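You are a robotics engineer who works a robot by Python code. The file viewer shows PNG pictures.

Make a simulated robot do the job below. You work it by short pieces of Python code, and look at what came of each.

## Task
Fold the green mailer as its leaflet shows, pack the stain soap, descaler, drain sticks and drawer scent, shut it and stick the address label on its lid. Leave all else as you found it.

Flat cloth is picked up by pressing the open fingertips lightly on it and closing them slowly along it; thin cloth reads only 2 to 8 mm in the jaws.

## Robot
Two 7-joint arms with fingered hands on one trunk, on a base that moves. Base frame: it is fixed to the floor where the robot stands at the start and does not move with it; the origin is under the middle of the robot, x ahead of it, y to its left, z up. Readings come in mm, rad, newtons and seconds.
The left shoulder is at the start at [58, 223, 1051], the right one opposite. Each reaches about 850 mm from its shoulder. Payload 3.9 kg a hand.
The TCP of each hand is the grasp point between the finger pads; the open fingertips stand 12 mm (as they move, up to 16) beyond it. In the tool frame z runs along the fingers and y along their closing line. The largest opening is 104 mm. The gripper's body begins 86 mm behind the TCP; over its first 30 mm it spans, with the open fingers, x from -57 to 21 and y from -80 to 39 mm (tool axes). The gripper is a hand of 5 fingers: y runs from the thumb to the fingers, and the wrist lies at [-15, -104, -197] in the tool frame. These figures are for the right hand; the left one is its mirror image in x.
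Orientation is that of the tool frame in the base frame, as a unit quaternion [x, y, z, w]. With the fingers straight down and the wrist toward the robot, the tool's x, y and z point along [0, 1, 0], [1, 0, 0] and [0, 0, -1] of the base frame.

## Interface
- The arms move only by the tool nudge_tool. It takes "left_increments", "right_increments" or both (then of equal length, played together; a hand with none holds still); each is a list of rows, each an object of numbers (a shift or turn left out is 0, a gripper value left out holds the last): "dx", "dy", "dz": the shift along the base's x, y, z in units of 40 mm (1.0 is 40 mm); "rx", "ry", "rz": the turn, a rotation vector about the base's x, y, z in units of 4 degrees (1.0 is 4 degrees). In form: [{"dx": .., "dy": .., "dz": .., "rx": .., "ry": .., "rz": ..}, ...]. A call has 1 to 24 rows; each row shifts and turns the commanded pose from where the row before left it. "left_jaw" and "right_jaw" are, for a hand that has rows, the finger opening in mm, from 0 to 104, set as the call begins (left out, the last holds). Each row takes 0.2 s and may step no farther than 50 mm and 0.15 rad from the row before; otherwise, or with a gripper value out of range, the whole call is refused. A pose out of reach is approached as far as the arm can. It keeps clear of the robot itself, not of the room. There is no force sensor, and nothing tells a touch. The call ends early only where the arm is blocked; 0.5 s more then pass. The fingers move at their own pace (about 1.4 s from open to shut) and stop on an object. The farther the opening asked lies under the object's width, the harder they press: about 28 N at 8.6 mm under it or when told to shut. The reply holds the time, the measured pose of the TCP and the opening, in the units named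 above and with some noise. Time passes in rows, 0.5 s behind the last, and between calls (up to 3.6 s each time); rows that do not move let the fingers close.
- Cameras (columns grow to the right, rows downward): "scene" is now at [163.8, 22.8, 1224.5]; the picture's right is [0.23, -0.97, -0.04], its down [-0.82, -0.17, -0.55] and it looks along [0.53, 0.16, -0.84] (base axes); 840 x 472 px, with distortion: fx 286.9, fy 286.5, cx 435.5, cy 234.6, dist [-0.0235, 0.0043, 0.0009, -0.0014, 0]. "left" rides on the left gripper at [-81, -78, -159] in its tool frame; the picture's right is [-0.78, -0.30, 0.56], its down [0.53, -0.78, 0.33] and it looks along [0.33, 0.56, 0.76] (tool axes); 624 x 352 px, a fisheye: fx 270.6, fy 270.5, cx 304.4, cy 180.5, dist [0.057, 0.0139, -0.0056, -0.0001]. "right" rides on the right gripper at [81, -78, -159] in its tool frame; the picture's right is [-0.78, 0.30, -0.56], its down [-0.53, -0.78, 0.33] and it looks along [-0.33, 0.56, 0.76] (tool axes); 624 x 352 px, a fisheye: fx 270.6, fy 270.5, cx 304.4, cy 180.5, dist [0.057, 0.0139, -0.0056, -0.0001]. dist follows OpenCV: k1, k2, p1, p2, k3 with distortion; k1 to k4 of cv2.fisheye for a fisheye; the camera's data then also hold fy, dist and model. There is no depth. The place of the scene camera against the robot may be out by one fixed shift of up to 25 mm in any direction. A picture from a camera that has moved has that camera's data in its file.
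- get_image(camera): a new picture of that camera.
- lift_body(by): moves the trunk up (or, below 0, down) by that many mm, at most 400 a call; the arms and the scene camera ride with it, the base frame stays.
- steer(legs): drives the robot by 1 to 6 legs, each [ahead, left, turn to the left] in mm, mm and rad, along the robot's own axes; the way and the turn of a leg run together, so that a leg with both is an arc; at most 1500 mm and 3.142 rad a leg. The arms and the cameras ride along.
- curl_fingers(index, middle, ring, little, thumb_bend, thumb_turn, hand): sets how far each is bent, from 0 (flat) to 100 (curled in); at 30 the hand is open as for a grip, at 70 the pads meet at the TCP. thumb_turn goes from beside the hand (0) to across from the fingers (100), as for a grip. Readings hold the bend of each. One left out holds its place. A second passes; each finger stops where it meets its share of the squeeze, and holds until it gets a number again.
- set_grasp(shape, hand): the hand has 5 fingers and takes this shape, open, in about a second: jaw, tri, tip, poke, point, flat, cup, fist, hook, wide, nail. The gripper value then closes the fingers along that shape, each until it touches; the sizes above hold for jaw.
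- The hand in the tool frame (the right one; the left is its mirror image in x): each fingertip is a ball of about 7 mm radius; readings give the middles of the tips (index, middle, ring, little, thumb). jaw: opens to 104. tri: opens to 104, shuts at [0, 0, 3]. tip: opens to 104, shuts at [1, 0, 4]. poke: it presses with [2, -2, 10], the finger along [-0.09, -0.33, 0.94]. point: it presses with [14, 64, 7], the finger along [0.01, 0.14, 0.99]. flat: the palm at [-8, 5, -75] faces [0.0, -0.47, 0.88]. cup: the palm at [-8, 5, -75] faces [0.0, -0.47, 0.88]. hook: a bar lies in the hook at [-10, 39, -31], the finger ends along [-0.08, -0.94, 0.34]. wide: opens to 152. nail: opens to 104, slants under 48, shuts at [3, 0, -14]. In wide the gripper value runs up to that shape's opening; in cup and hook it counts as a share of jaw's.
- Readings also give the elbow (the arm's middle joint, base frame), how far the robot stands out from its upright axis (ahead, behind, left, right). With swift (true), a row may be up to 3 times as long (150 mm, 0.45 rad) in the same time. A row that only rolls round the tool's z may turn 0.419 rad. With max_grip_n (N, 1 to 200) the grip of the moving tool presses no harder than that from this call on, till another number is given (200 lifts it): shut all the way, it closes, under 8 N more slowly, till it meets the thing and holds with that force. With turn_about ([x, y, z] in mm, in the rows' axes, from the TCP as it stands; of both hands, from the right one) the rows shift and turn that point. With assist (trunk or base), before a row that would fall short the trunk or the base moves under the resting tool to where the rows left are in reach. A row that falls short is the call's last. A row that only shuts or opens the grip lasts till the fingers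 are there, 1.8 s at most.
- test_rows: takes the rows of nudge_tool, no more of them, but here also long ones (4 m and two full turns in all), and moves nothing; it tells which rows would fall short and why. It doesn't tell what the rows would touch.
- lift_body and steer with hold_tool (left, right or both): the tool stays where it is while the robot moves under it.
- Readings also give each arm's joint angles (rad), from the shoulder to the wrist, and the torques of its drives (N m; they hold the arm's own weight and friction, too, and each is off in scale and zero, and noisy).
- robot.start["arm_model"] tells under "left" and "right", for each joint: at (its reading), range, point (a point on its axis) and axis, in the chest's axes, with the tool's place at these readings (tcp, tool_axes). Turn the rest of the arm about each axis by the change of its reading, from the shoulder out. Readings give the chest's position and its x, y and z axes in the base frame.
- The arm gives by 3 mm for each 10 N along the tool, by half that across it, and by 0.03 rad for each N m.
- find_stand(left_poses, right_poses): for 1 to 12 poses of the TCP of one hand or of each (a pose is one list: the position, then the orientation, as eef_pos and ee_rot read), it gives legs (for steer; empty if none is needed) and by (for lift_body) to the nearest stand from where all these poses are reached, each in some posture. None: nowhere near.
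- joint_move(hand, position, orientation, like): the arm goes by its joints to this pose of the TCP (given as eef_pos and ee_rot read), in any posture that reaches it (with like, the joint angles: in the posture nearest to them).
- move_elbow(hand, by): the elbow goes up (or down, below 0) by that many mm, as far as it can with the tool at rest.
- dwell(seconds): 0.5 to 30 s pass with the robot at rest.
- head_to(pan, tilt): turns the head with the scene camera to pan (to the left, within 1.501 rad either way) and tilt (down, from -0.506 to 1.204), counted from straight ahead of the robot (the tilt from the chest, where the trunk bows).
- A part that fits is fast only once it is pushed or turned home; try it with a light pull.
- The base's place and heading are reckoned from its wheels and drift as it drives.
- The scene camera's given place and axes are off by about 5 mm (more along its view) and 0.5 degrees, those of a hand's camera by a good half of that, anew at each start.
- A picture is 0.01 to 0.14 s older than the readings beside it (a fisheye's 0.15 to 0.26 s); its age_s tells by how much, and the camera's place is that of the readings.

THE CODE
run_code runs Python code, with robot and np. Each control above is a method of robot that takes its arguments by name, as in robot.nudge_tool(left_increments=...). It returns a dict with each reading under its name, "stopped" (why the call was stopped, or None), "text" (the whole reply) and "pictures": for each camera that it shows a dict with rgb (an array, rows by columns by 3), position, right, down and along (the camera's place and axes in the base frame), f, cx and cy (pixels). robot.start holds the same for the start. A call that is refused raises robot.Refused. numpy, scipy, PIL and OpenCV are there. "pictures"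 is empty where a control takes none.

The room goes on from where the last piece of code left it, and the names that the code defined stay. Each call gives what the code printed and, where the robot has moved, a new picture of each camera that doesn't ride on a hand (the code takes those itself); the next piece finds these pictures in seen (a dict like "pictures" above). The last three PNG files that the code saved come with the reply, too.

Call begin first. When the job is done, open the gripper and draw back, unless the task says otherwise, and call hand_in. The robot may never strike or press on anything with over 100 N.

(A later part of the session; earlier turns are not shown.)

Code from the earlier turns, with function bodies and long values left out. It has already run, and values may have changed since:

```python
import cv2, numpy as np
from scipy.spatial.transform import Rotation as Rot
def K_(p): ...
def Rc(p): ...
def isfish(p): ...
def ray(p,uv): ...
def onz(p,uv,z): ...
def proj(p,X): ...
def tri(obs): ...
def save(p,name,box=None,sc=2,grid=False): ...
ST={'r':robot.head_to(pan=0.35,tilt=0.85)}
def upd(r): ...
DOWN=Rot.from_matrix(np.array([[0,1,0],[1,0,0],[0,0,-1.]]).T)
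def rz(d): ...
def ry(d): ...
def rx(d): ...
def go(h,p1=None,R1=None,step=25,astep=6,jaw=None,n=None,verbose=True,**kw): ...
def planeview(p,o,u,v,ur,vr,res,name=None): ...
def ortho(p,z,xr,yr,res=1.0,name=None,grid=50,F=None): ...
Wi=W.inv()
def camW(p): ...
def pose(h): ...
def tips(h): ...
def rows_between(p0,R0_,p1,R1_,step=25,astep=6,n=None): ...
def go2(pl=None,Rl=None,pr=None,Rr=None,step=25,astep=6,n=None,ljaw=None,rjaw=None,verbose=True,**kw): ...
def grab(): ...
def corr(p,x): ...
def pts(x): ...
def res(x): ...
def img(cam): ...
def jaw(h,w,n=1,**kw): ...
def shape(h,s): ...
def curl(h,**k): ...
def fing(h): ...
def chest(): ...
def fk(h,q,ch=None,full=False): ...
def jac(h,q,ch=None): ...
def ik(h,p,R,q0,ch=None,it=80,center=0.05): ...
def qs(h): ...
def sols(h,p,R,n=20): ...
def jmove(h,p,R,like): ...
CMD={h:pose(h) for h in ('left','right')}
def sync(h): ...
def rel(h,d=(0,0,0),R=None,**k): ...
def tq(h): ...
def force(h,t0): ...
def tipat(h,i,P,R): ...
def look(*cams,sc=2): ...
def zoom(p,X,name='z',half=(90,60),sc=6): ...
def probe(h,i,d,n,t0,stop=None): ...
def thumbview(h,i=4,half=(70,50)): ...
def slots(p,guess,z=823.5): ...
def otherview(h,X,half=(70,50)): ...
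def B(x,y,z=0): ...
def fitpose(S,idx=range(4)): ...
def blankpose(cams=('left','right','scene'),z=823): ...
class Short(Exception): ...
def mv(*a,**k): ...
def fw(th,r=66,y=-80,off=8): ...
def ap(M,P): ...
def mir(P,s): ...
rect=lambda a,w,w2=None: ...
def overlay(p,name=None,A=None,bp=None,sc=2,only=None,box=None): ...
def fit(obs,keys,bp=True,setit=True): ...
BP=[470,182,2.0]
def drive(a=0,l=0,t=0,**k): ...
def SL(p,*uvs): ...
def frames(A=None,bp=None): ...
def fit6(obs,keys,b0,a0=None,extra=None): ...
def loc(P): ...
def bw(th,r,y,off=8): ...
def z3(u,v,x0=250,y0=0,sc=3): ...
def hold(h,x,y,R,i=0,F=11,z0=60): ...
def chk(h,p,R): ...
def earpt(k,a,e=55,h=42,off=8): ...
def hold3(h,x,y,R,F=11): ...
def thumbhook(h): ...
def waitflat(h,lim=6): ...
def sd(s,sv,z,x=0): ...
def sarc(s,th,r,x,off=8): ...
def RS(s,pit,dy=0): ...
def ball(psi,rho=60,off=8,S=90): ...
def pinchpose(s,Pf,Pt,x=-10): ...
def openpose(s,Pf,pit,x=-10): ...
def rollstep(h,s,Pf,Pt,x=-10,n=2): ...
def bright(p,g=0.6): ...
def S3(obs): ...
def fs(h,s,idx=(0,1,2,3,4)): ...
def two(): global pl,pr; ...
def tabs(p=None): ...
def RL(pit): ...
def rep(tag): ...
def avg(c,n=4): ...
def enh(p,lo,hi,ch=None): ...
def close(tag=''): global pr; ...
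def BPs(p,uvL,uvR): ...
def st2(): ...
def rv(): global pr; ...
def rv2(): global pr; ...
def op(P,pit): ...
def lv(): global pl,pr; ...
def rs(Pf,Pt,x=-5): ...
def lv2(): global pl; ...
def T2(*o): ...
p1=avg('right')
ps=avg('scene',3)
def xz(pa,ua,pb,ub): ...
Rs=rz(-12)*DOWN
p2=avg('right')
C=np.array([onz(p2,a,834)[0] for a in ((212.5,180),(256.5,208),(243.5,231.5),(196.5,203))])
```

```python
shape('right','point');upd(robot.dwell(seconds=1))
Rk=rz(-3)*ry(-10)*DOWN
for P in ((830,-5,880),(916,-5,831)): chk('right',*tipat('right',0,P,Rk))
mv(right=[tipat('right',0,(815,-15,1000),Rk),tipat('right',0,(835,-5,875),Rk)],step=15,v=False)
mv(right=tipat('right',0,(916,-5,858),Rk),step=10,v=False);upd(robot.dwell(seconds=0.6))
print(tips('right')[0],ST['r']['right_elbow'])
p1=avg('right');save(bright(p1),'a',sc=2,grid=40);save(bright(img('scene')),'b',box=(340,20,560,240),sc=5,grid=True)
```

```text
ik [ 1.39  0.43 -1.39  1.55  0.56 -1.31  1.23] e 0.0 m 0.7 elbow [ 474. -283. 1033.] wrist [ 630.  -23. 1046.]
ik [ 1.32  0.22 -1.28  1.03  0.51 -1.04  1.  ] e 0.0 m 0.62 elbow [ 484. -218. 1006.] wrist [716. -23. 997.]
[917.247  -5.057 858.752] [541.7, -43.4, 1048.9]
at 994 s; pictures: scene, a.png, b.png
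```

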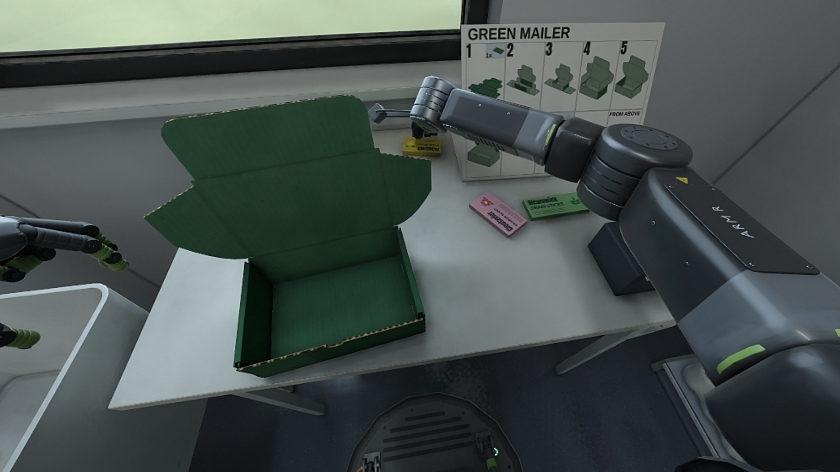

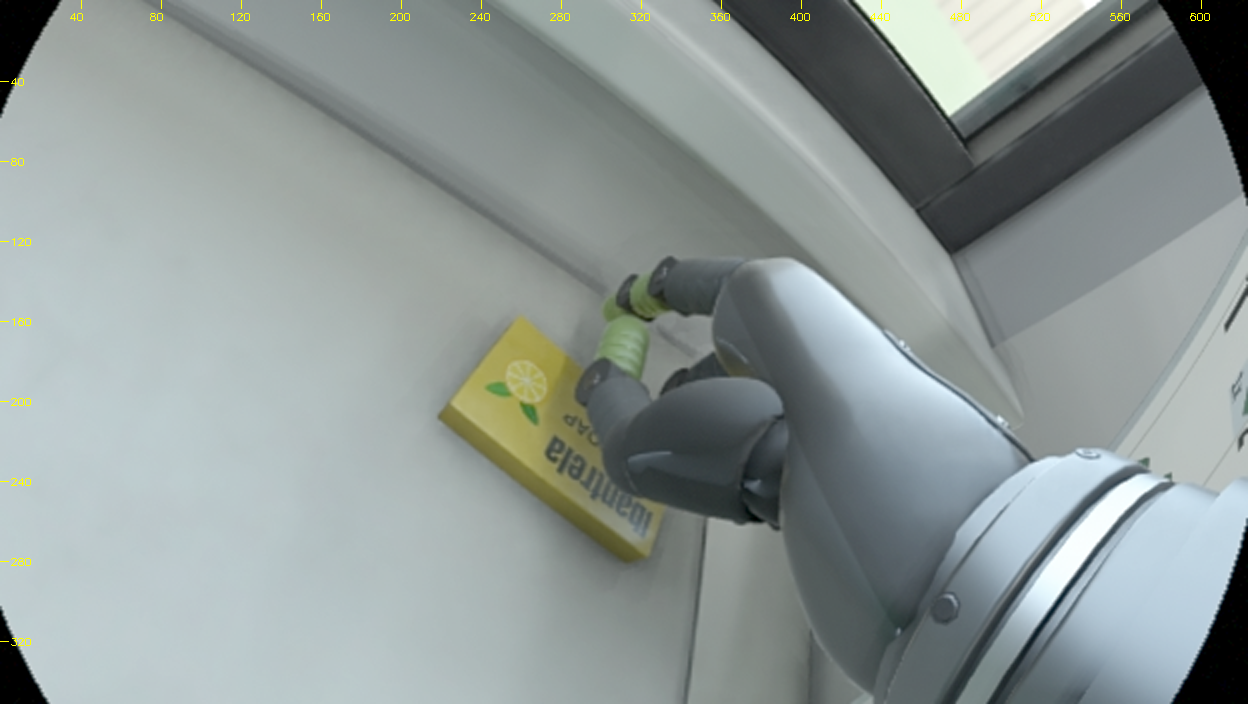

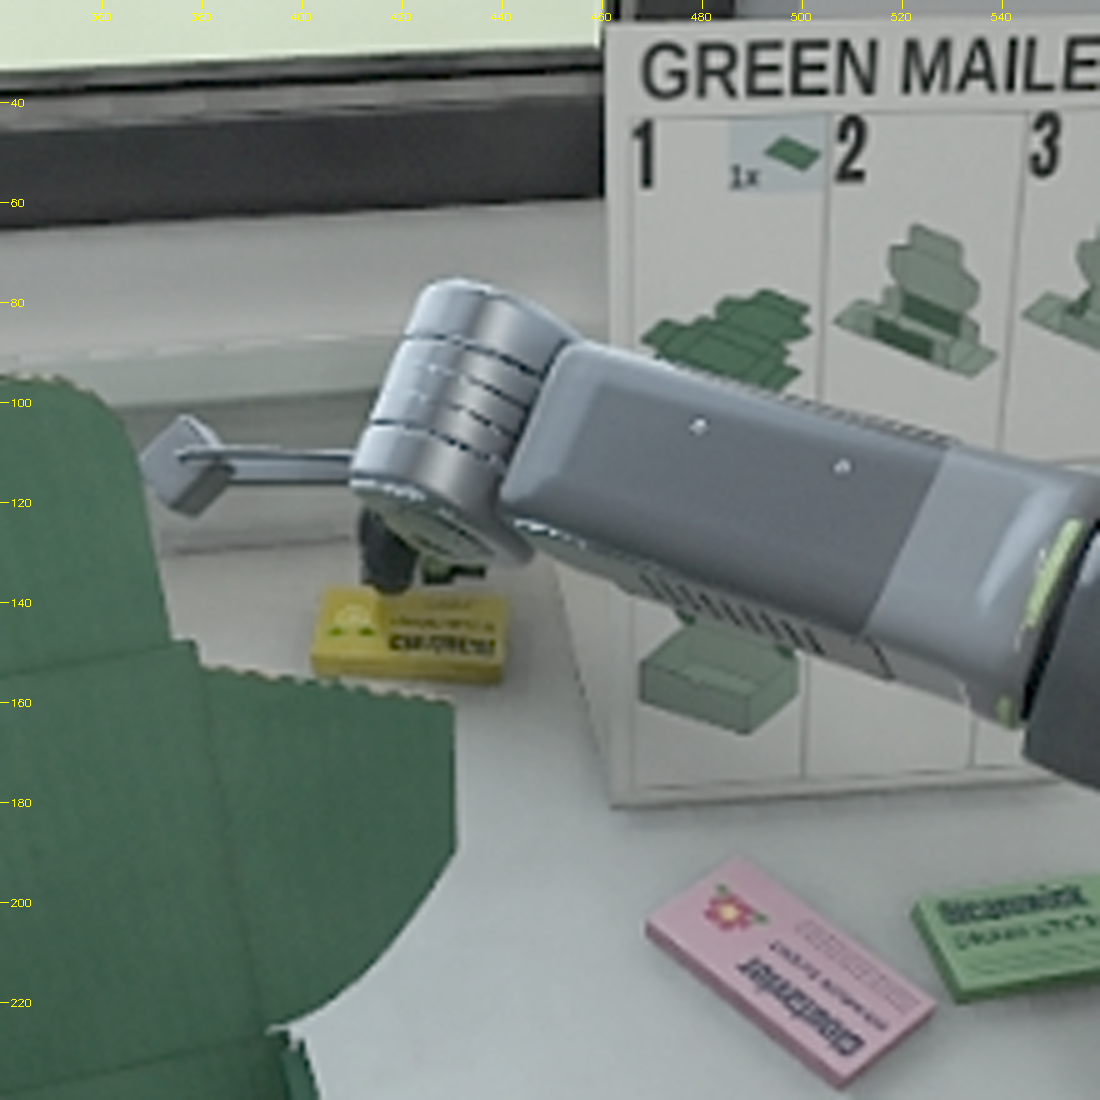

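```python
print([onz(p1,a,834)[0].round(0).tolist() for a in ((259.5,158),(284,176),(225,202),(324,276))],onz(p1,(219,208),822),onz(p1,(313,280),822))
mv(right=tipat('right',0,(915,-7,838),Rk),step=6,v=False);tr=tq('right').copy()
for k in range(3):
    rel('right',(0,0,-2.3),v=False);f=force('right',tr);print(tips('right')[0].round(1),f.round(1))
    if f[2]>2 or tips('right')[0][2]<831.3: break
mv(right=(CMD['right'][0]+[-62,0,0],Rk),step=6,v=False);print(tips('right')[0].round(1),force('right',tr).round(1))
mv(right=[(CMD['right'][0]+[5,0,0],Rk),(CMD['right'][0]+[5,0,60],Rk)],step=8,v=False)
shape('right','tri');jaw('right',84,2)
p1=avg('right');save(bright(p1),'a',sc=2,grid=40);ps=img('scene');save(bright(ps),'b',box=(340,20,560,240),sc=5,grid=True)
```

```text
[[906.0, 28.0, 834.0], [904.0, 3.0, 834.0], [853.0, 40.0, 834.0], [835.0, -52.0, 834.0]] [[854.039  39.826 822.   ]] [[834.328 -50.509 822.   ]]
[914.   -7.5 835.8] [ 0.1  0.3 -0.3]
[914.8  -5.4 833.2] [ 0.   0.3 -0.3]
[914.6  -7.9 831.4] [ 0.1  0.2 -0.3]
[852.   -6.4 832.9] [0.9 1.1 0.3]
at 1004 s; pictures: scene, a.png, b.png
```

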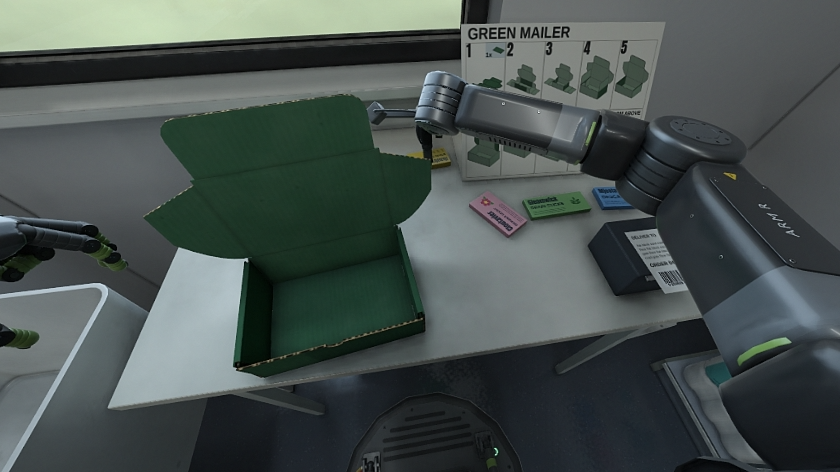

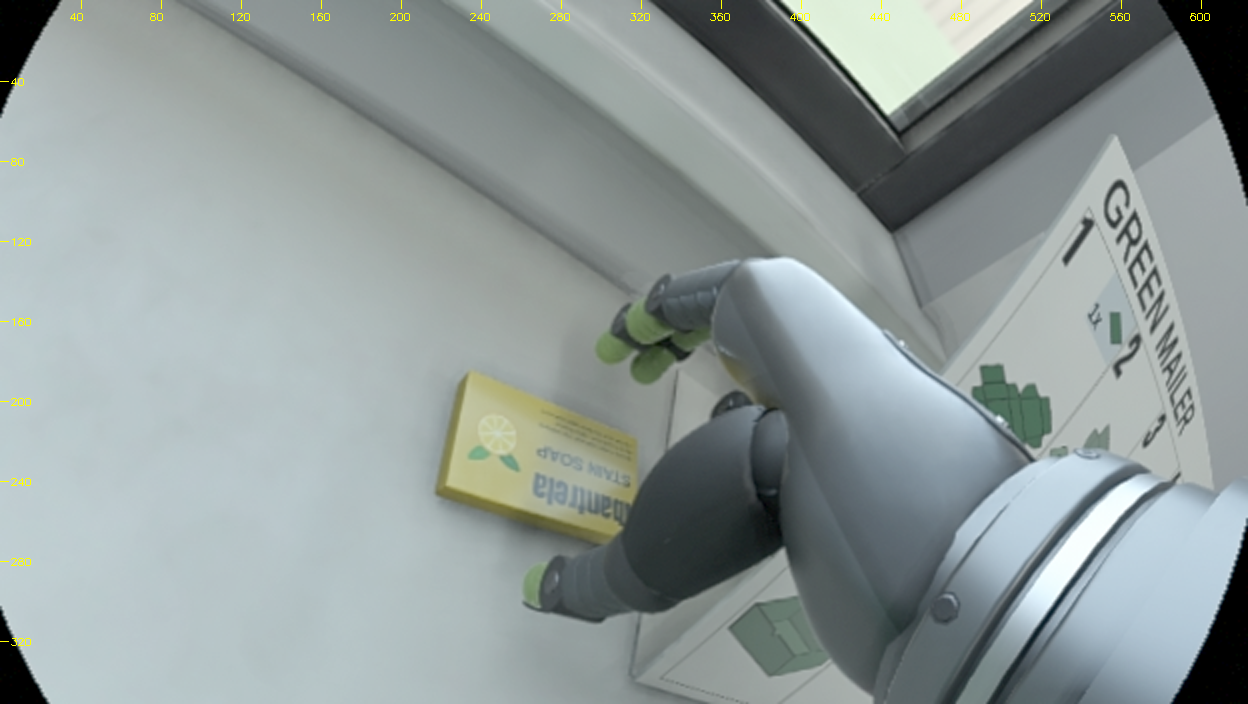

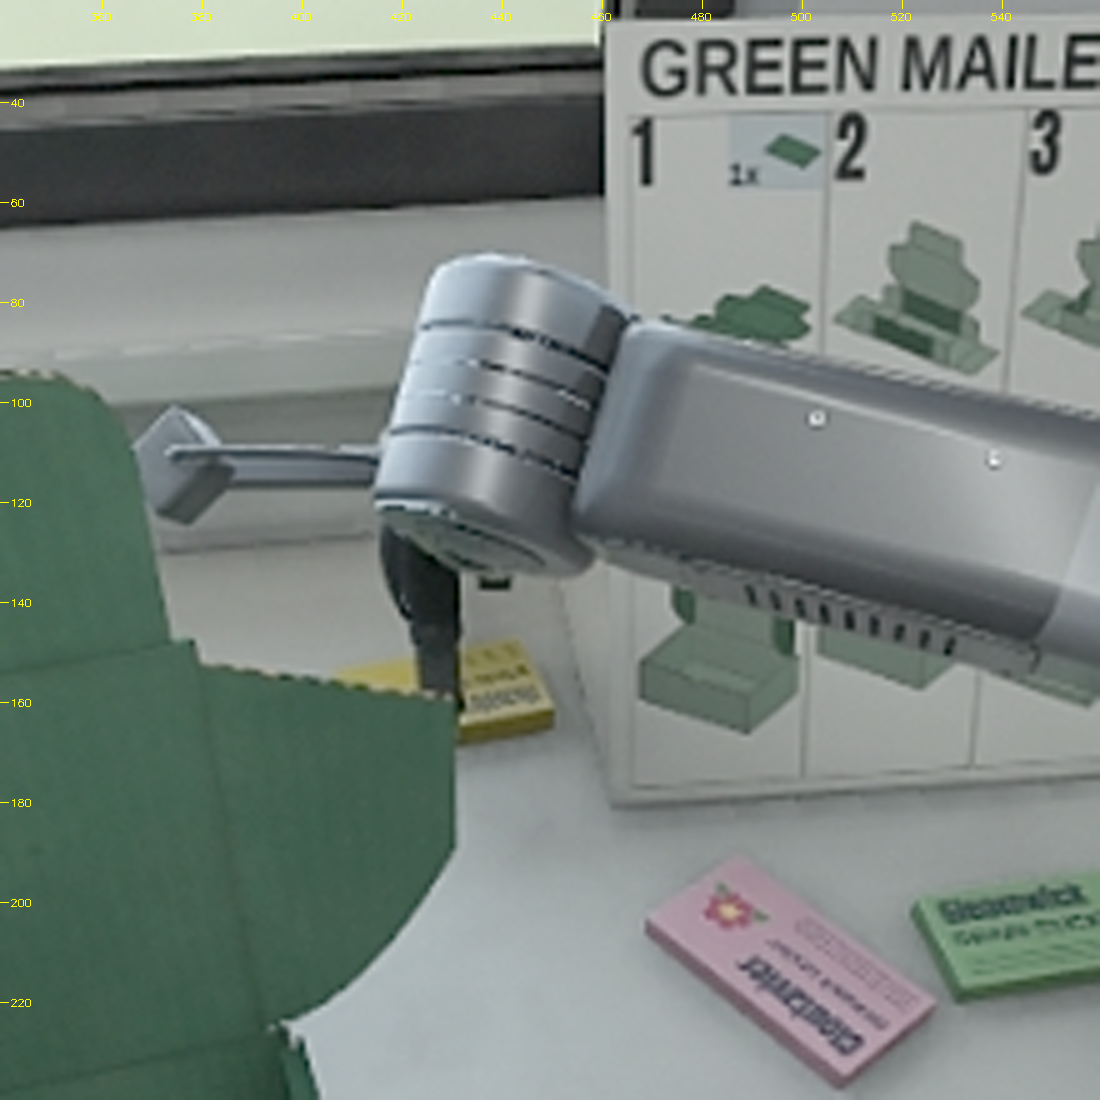

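```python
C=np.array([onz(p1,a,834)[0] for a in ((235,186),(318,219.5),(223,241.5))]);print(C.round(1),onz(ps,(450,161),834),onz(ps,(443.5,147.5),834))
cs=(C[1]+C[2])/2;d=C[0]-C[1];ys=np.degrees(np.arctan2(d[1],d[0]))-90;print(cs,ys,np.linalg.norm(C[0]-C[2]),np.linalg.norm(d))
def down_to(h,c,R,zt=831.2,ids=(0,1,4)):
    mv(**{h:(np.array([c[0],c[1],zt+14]),R)},step=8,v=False);t=tq(h)
    for k in range(8):
        z=tips(h)[list(ids),2].min()
        if z<zt+0.8: break
        rel(h,(0,0,-min(3.5,z-zt)),v=False);f=force(h,t)
        if f[2]>3: print('touch',f.round(1));break
    print(tips(h)[list(ids)].round(1).tolist())
Rg=rz(ys)*DOWN
cg=cs+Rg.apply([2,0,0])
mv(right=(np.array([cg[0],cg[1],875]),Rg),rjaw=78,step=10,v=False)
down_to('right',cg,Rg)
p1=avg('right');save(bright(p1),'a',box=(160,100,420,330),sc=4,grid=True)
```

```text
[[835.2  28.3 834. ]
 [850.4 -63.9 834. ]
 [782.9  20.6 834. ]] [[795.039 -70.955 834.   ]] [[847.622 -64.028 834.   ]]
[816.669 -21.652 834.   ] 9.360456507333922 52.814632806137354 93.49944917787118
[[858.9, -2.3, 830.1], [862.4, -20.6, 830.0], [768.8, -26.6, 831.6]]
at 1008 s; pictures: scene, a.png
```

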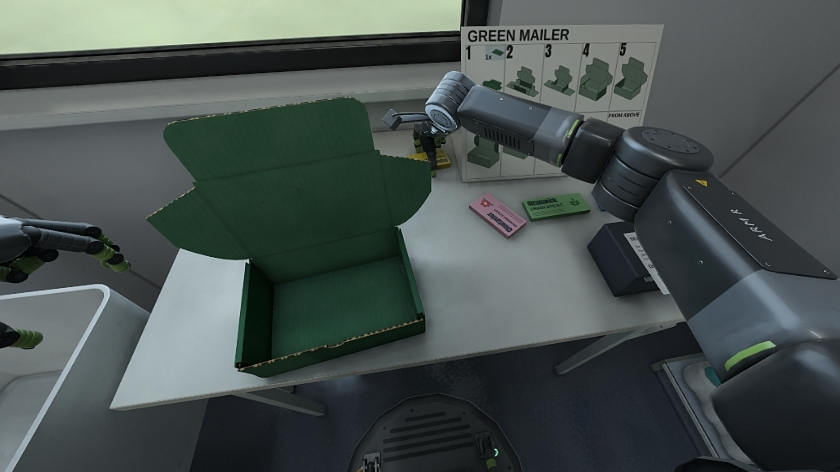

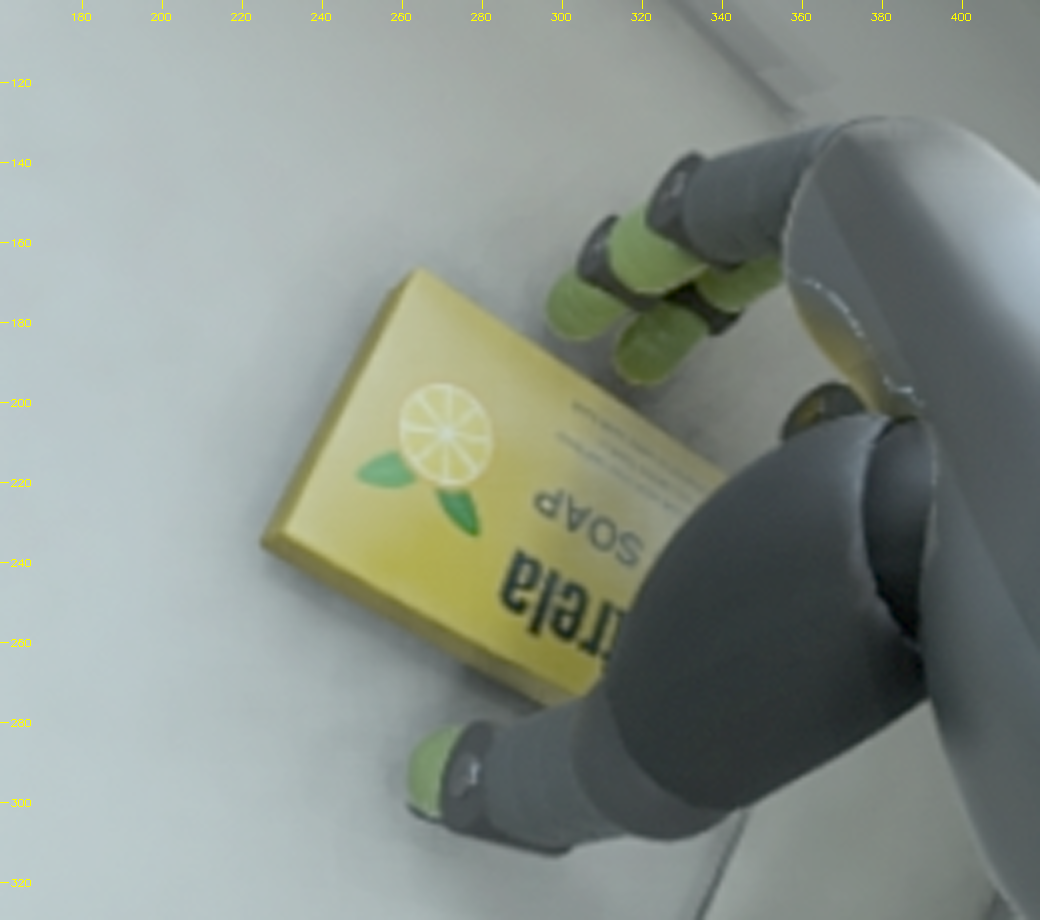

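```python
tr=tq('right').copy()
jaw('right',30,8,max_grip_n=12);print(ST['r']['right_grip_width'],tips('right')[[0,1,4]].round(1).tolist(),force('right',tr).round(1))
mv(right=(CMD['right'][0]+[0,0,35],Rg),step=6,v=False);upd(robot.dwell(seconds=0.6));print(ST['r']['right_grip_width'])
p1=avg('right');save(bright(p1),'a',box=(160,100,420,330),sc=4,grid=True)
```

```text
50.5 [[846.9, -5.6, 829.9], [848.6, -22.4, 830.0], [782.8, -25.0, 831.0]] [ 0.5 -0.3 -1.3]
50.4
at 1013 s; pictures: scene, a.png
```

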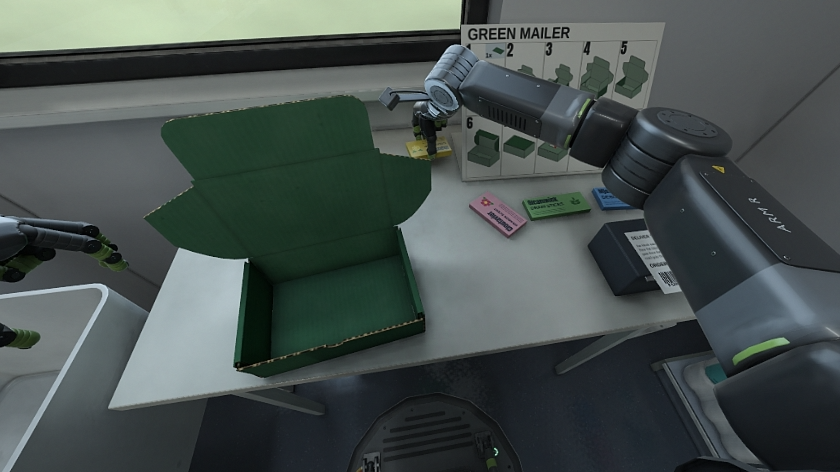

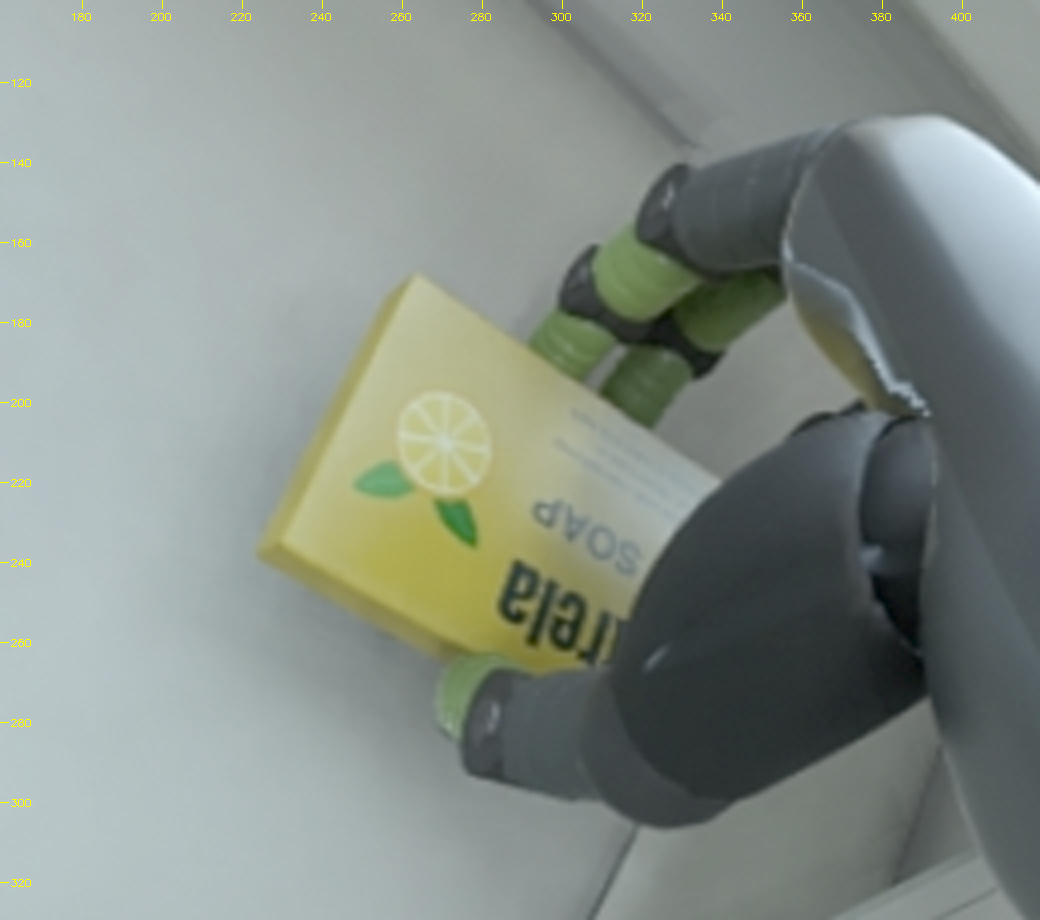

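```python
BP[:]=[469.5,169.5,8.2]
Rbx=rz(BP[2])*DOWN
chk('right',B(5,0,140),Rbx);chk('right',B(5,0,14),Rbx);chk('right',(450,-130,960),Rbx)
mv(right=[(np.array([790,-22,905.]),Rg),(np.array([715,-30,925.]),Rg),(np.array([685,-130,950.]),Rbx),(np.array([470,-130,960.]),Rbx),(B(-5,0,135),Rbx)],step=18,v=False)
upd(robot.dwell(seconds=0.6));print(ST['r']['right_grip_width'],ST['r']['right_elbow'])
p1=avg('right');save(bright(p1),'a',sc=2,grid=40)
```

```text
ik [ 2.1  -0.04 -1.7   2.03  1.29 -1.48  1.97] e 0.0 m 0.36 elbow [ 474. -132. 1245.] wrist [ 373.  140. 1159.]
ik [ 1.64 -0.06 -1.81  2.01  0.84 -1.62  1.99] e 0.0 m 0.34 elbow [ 502. -127. 1097.] wrist [ 373.  140. 1033.]
ik [ 1.8   1.21 -1.43  2.51  1.19 -1.5   1.37] e 87.6 m 0.0 elbow [ 310. -466. 1132.] wrist [ 402. -180. 1171.]
!! None ['right hand out of reach, approached as far as the arm can: row 1 (row 1: joint 4 at its end (1 is at the shoulder); short by 19.0 mm and 0.0 rad)']
Traceback (most recent call last):
  File "code153", line 4, in <module>
    mv(right=[(np.array([790,-22,905.]),Rg),(np.array([715,-30,925.]),Rg),(np.array([685,-130,950.]),Rbx),(np.array([470,-130,960.]),Rbx),(B(-5,0,135),Rbx)],step=18,v=False)
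    ~~^^^^^^^^^^^^^^^^^^^^^^^^^^^^^^^^^^^^^^^^^^^^^^^^^^^^^^^^^^^^^^^^^^^^^^^^^^^^^^^^^^^^^^^^^^^^^^^^^^^^^^^^^^^^^^^^^^^^^^^^^^^^^^^^^^^^^^^^^^^^^^^^^^^^^^^^^^^^^^^^^^^^^^^
  File "code34", line 5, in mv
    if not _mv(*a,**k): raise Short()
                        ^^^^^^^^^^^^^
Short
at 1019 s; pictures: scene
```

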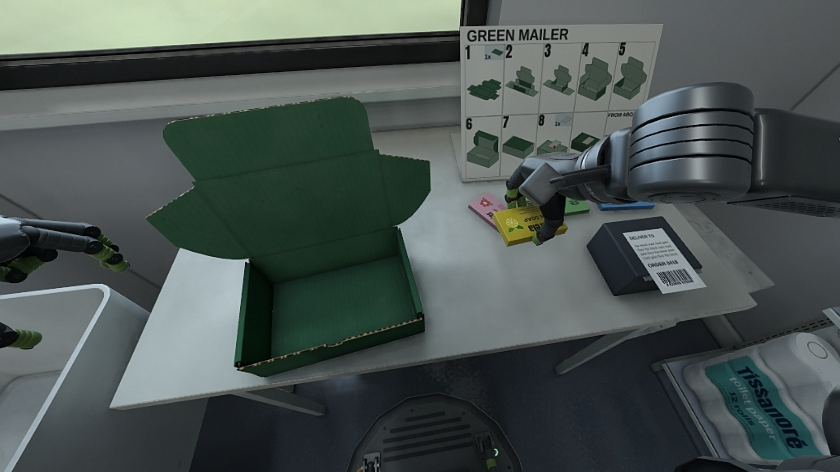

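```python
drive(-80,0,0)
print(pose('right')[0],ST['r']['right_grip_width'])
def okpath(h,wps,n=6):
    p0,R0=CMD[h];q=qs(h);worst=0;mm=9
    for p,R in wps:
        for t in np.linspace(0,1,n+1)[1:]:
            Rt=Rot.from_rotvec((R*R0.inv()).as_rotvec()*t)*R0;q,e,m,PP=ik(h,p0+(np.array(p,float)-p0)*t,Rt,q);worst=max(worst,e);mm=min(mm,m)
        p0,R0=np.array(p,float),R
    return worst<3,round(worst,1),round(mm,2)
from scipy.spatial.transform import Rotation as Rot
def go(h,wps,step=18,**k):
    o=okpath(h,wps)
    if not o[0]: raise RuntimeError('path not reachable %s'%(o,))
    mv(**{h:[(np.array(p,float),R) for p,R in wps]},step=step,v=False,**k)
go('right',[((460,-90,960),Rbx),(B(-5,0,135),Rbx)])
upd(robot.dwell(seconds=0.6));print(ST['r']['right_grip_width'],ST['r']['right_elbow'])
p1=avg('right');save(bright(p1),'a',sc=2,grid=40)
```

```text
None [58.115 55.78   0.   ] 0.361
[ 426.755 -131.266  960.2  ] 50.4
50.2 [452.7, 2.3, 1122.5]
at 1026 s; pictures: scene, a.png
```

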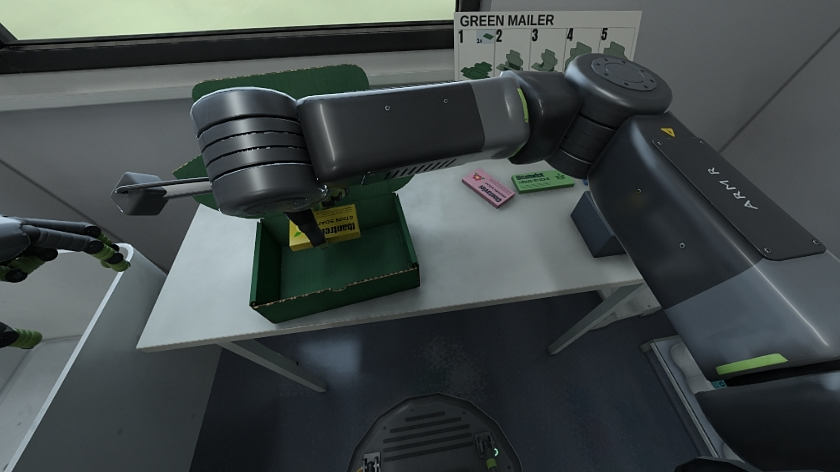

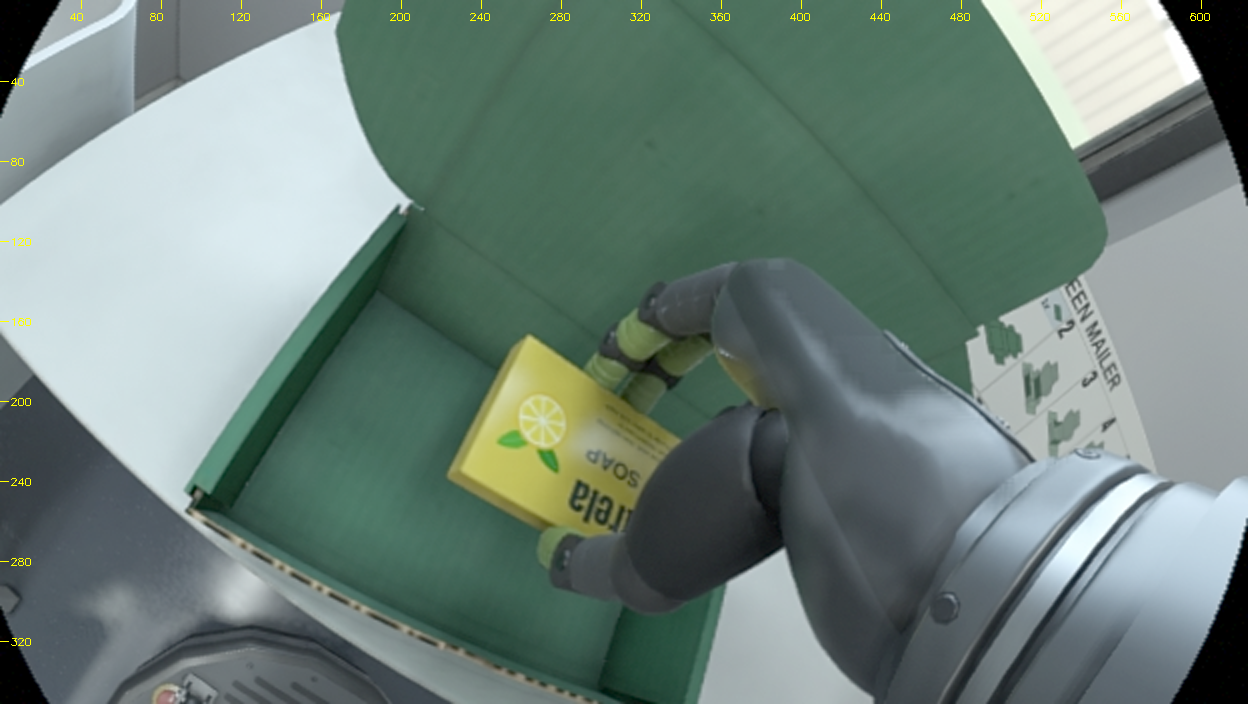

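```python
print([loc(onz(p1,a,824.5))[0].round(0).tolist() for a in ((189,146),(115,252),(299,339))])
ps=img('scene');print(BPs(ps,(275,323),(419,285.5)))
def place(z_land,x=5,y=0,w=None):
    go('right',[(B(x,y,z_land+28),Rbx)],step=14);go('right',[(B(x,y,z_land+8),Rbx)],step=6);upd(robot.dwell(seconds=0.5));t=tq('right')
    for k in range(8):
        rel('right',(0,0,-2.5),v=False);f=force('right',t);print(round(loc(pose('right')[0])[2],1),f.round(1))
        if f[2]>1.5 or loc(pose('right')[0])[2]<z_land-1.5: break
    w0=ST['r']['right_grip_width'];jaw('right',w0+16,5,max_grip_n=200)
    go('right',[(CMD['right'][0]+[0,0,25],Rbx)],step=6);go('right',[(B(-5,y,140),Rbx)],step=15)
place(14.5)
p1=avg('right');save(bright(p1),'a',sc=2,grid=40)
```

```text
[[74.0, 107.0, 2.0], [-69.0, 111.0, 2.0], [-69.0, -113.0, 2.0]]
([np.float64(468.8), np.float64(168.4), np.float64(8.2)], np.float64(240.40524777961878))
18.4 [-0.7 -0.5  1.2]
16.8 [-0.2 -0.8  0.7]
14.4 [-0.9 -1.   4. ]
at 1036 s; pictures: scene, a.png
```

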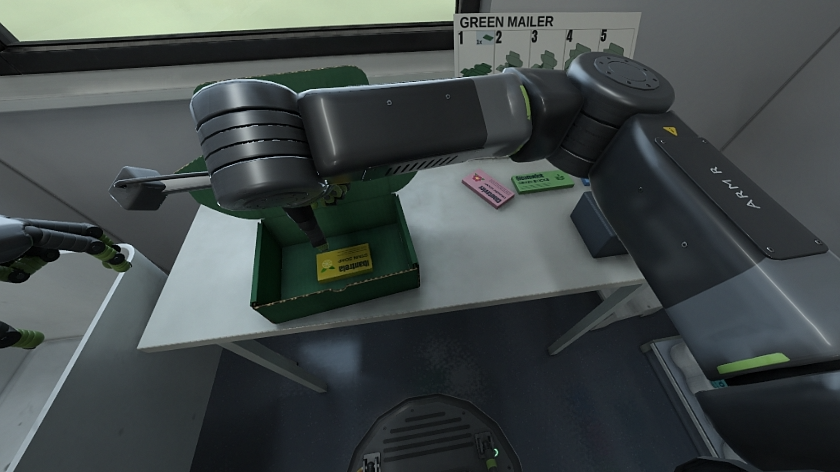

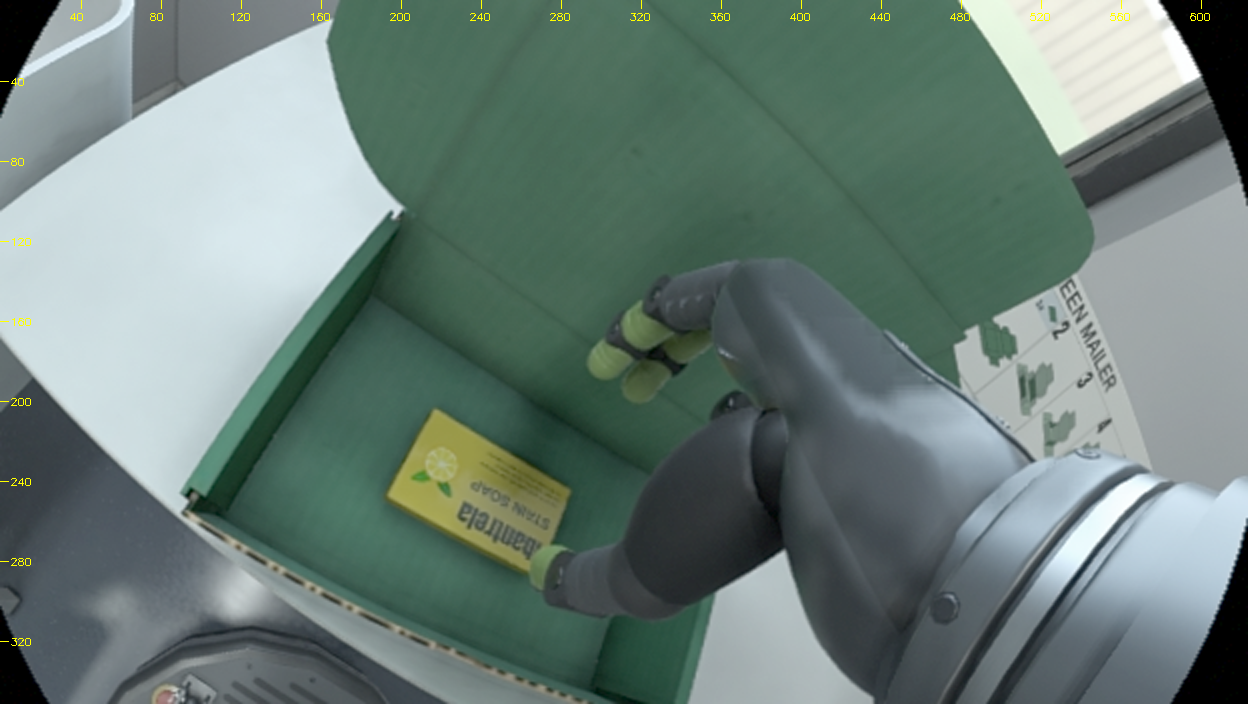

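```python
print([loc(onz(p1,a,836.5))[0].round(0).tolist() for a in ((217,204.5),(285.5,245),(194.5,246))])
R0=rz(0)*DOWN
go('right',[((470,-90,975),Rbx),((610,-440,965),R0)],step=22,rjaw=78);upd(robot.dwell(seconds=0.7))
p1=avg('right');save(bright(p1),'a',sc=2,grid=40);print(Wi.apply(ST['r']['right_elbow']))
```

```text
[[29.0, 45.0, 14.0], [29.0, -50.0, 14.0], [-24.0, 45.0, 14.0]]
[ 209.865 -477.217 1106.3  ]
at 1044 s; pictures: scene, a.png
```

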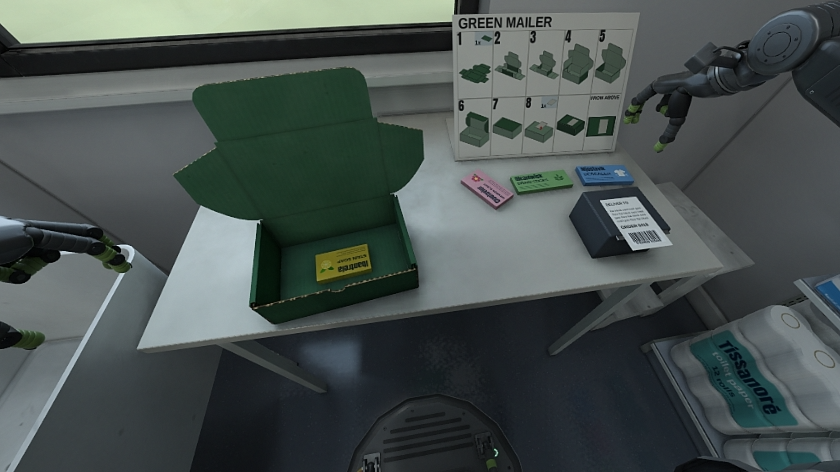

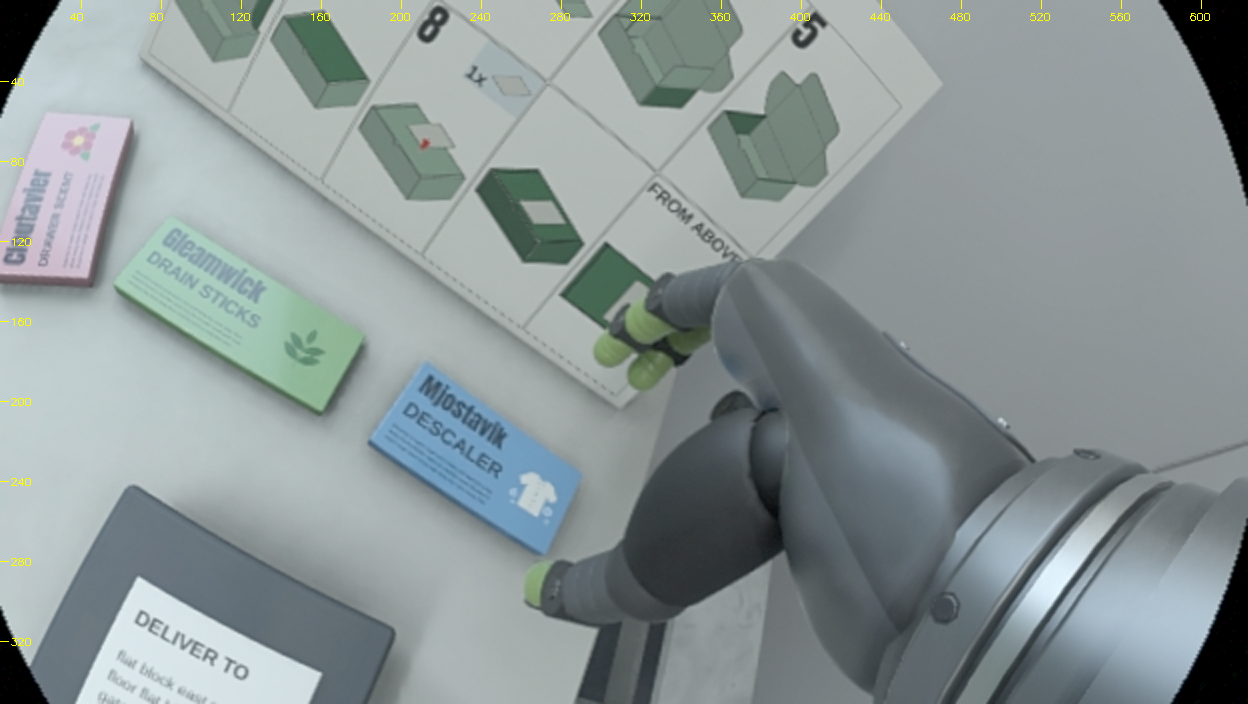

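```python
def rect(p,uvs,z=834):
    # corners: far-left, far-right, near-right, near-left
    C=np.array([onz(p,a,z)[0] for a in uvs]);d=(C[0]-C[1]+C[3]-C[2])/2;w=(C[0]-C[3]+C[1]-C[2])/2
    yaw=np.degrees(np.arctan2(d[1],d[0]))-90;print(C.mean(0).round(1),'yaw',round(yaw,1),'L',round(np.linalg.norm(d),1),'W',round(np.linalg.norm(w),1));return C.mean(0),yaw
cb,yb=rect(p1,((213,181),(290.5,236.5),(273,275.5),(185.5,219)))
cgr,ygr=rect(p1,((86,108.5),(182.5,169),(162,204.5),(57.5,141.5)))
print('printer back top',onz(p1,(66.5,242.5),905),onz(p1,(197.5,315),905),'label',onz(p1,(68.5,288),906),onz(p1,(161,336.5),906))
def pick(c,yaw,w=76):
    R=rz(yaw)*DOWN;cg=c+R.apply([2,0,0])
    go('right',[((cg[0],cg[1],CMD['right'][0][2]),R),((cg[0],cg[1],875),R)],step=14,rjaw=w)
    down_to('right',cg,R);return R
Rg=pick(cb,yb)
p1=avg('right');save(bright(p1),'a',box=(120,90,420,352),sc=4,grid=True)
```

```text
[ 637.9 -434.6  834. ] yaw -4.3 L 117.5 W 55.2
[ 634.9 -277.2  834. ] yaw 2.9 L 132.0 W 48.1
printer back top [[ 531.671 -303.021  905.   ]] [[ 532.03  -412.224  905.   ]] label [[ 505.743 -320.808  906.   ]] [[ 506.217 -393.686  906.   ]]
[[684.9, -426.2, 831.7], [683.4, -443.8, 832.0], [594.2, -428.9, 833.4]]
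at 1049 s; pictures: scene, a.png
```

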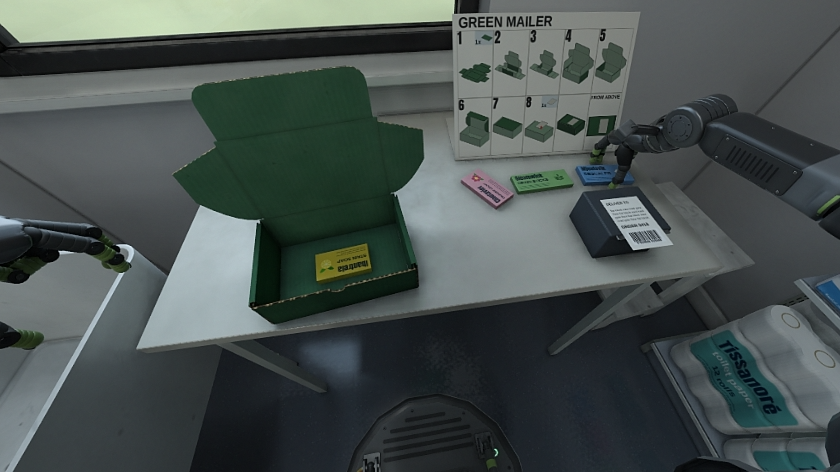

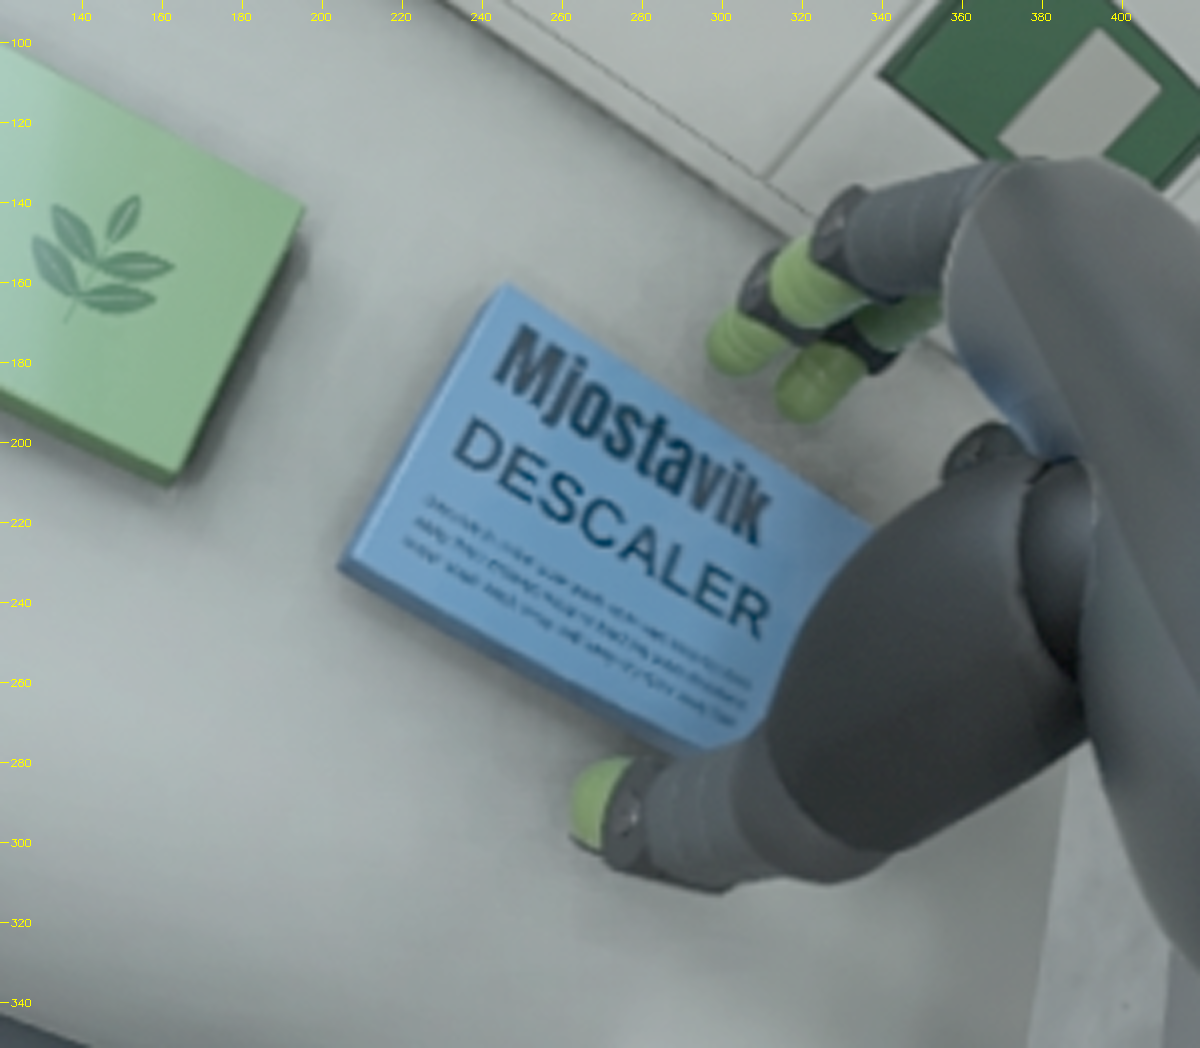

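```python
def grab(R):
    t=tq('right')
    for k in range(3):
        z=tips('right')[[0,1,4],2].mean()
        if z<831.1: break
        rel('right',(0,0,-(z-830.3)),v=False)
    jaw('right',30,8,max_grip_n=12);print(ST['r']['right_grip_width'],tips('right')[[0,1,4]].round(1).tolist(),force('right',t).round(1))
    mv(right=(CMD['right'][0]+[0,0,35],R),step=6,v=False);upd(robot.dwell(seconds=0.6));print(ST['r']['right_grip_width'])
    p=avg('right');save(bright(p),'a',box=(120,90,420,352),sc=3,grid=True)
grab(Rg)
```

```text
52.0 [[673.5, -426.3, 829.5], [671.9, -443.1, 828.8], [605.0, -428.5, 830.9]] [ 1.  -0.1 -0.6]
51.6
at 1054 s; pictures: scene, a.png
```

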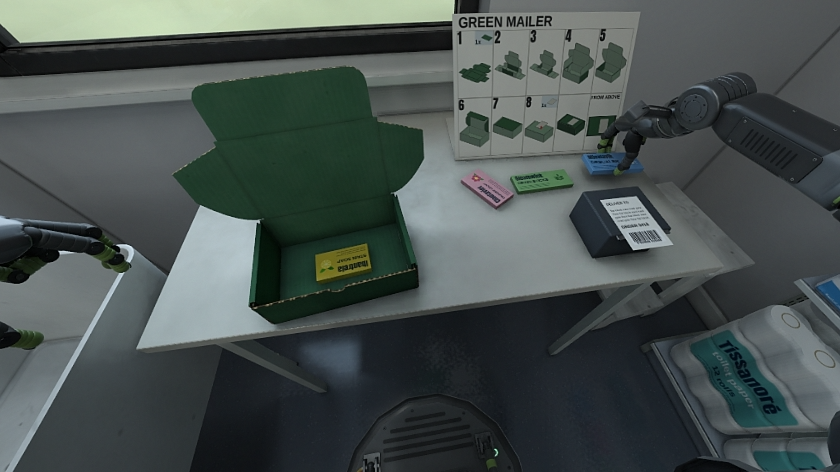

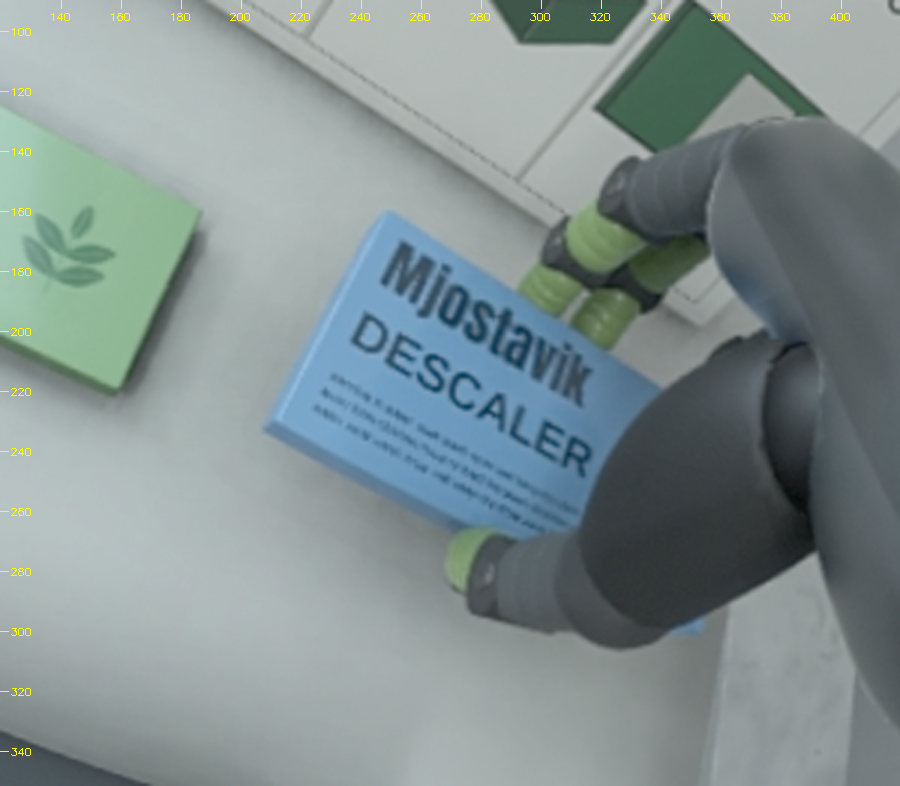

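```python
p=CMD['right'][0]
go('right',[((p[0],p[1],975),Rg),((600,-250,975),R0),((470,-90,970),Rbx),(B(-5,0,138),Rbx)],step=20)
print(ST['r']['right_grip_width'])
place(26.5,x=3,y=-1)
p1=avg('right');save(bright(p1),'a',sc=2,grid=40)
```

```text
51.7
28.4 [-0.6 -0.   0.9]
27.9 [-1.2 -0.8  4.9]
at 1073 s; pictures: scene, a.png
```

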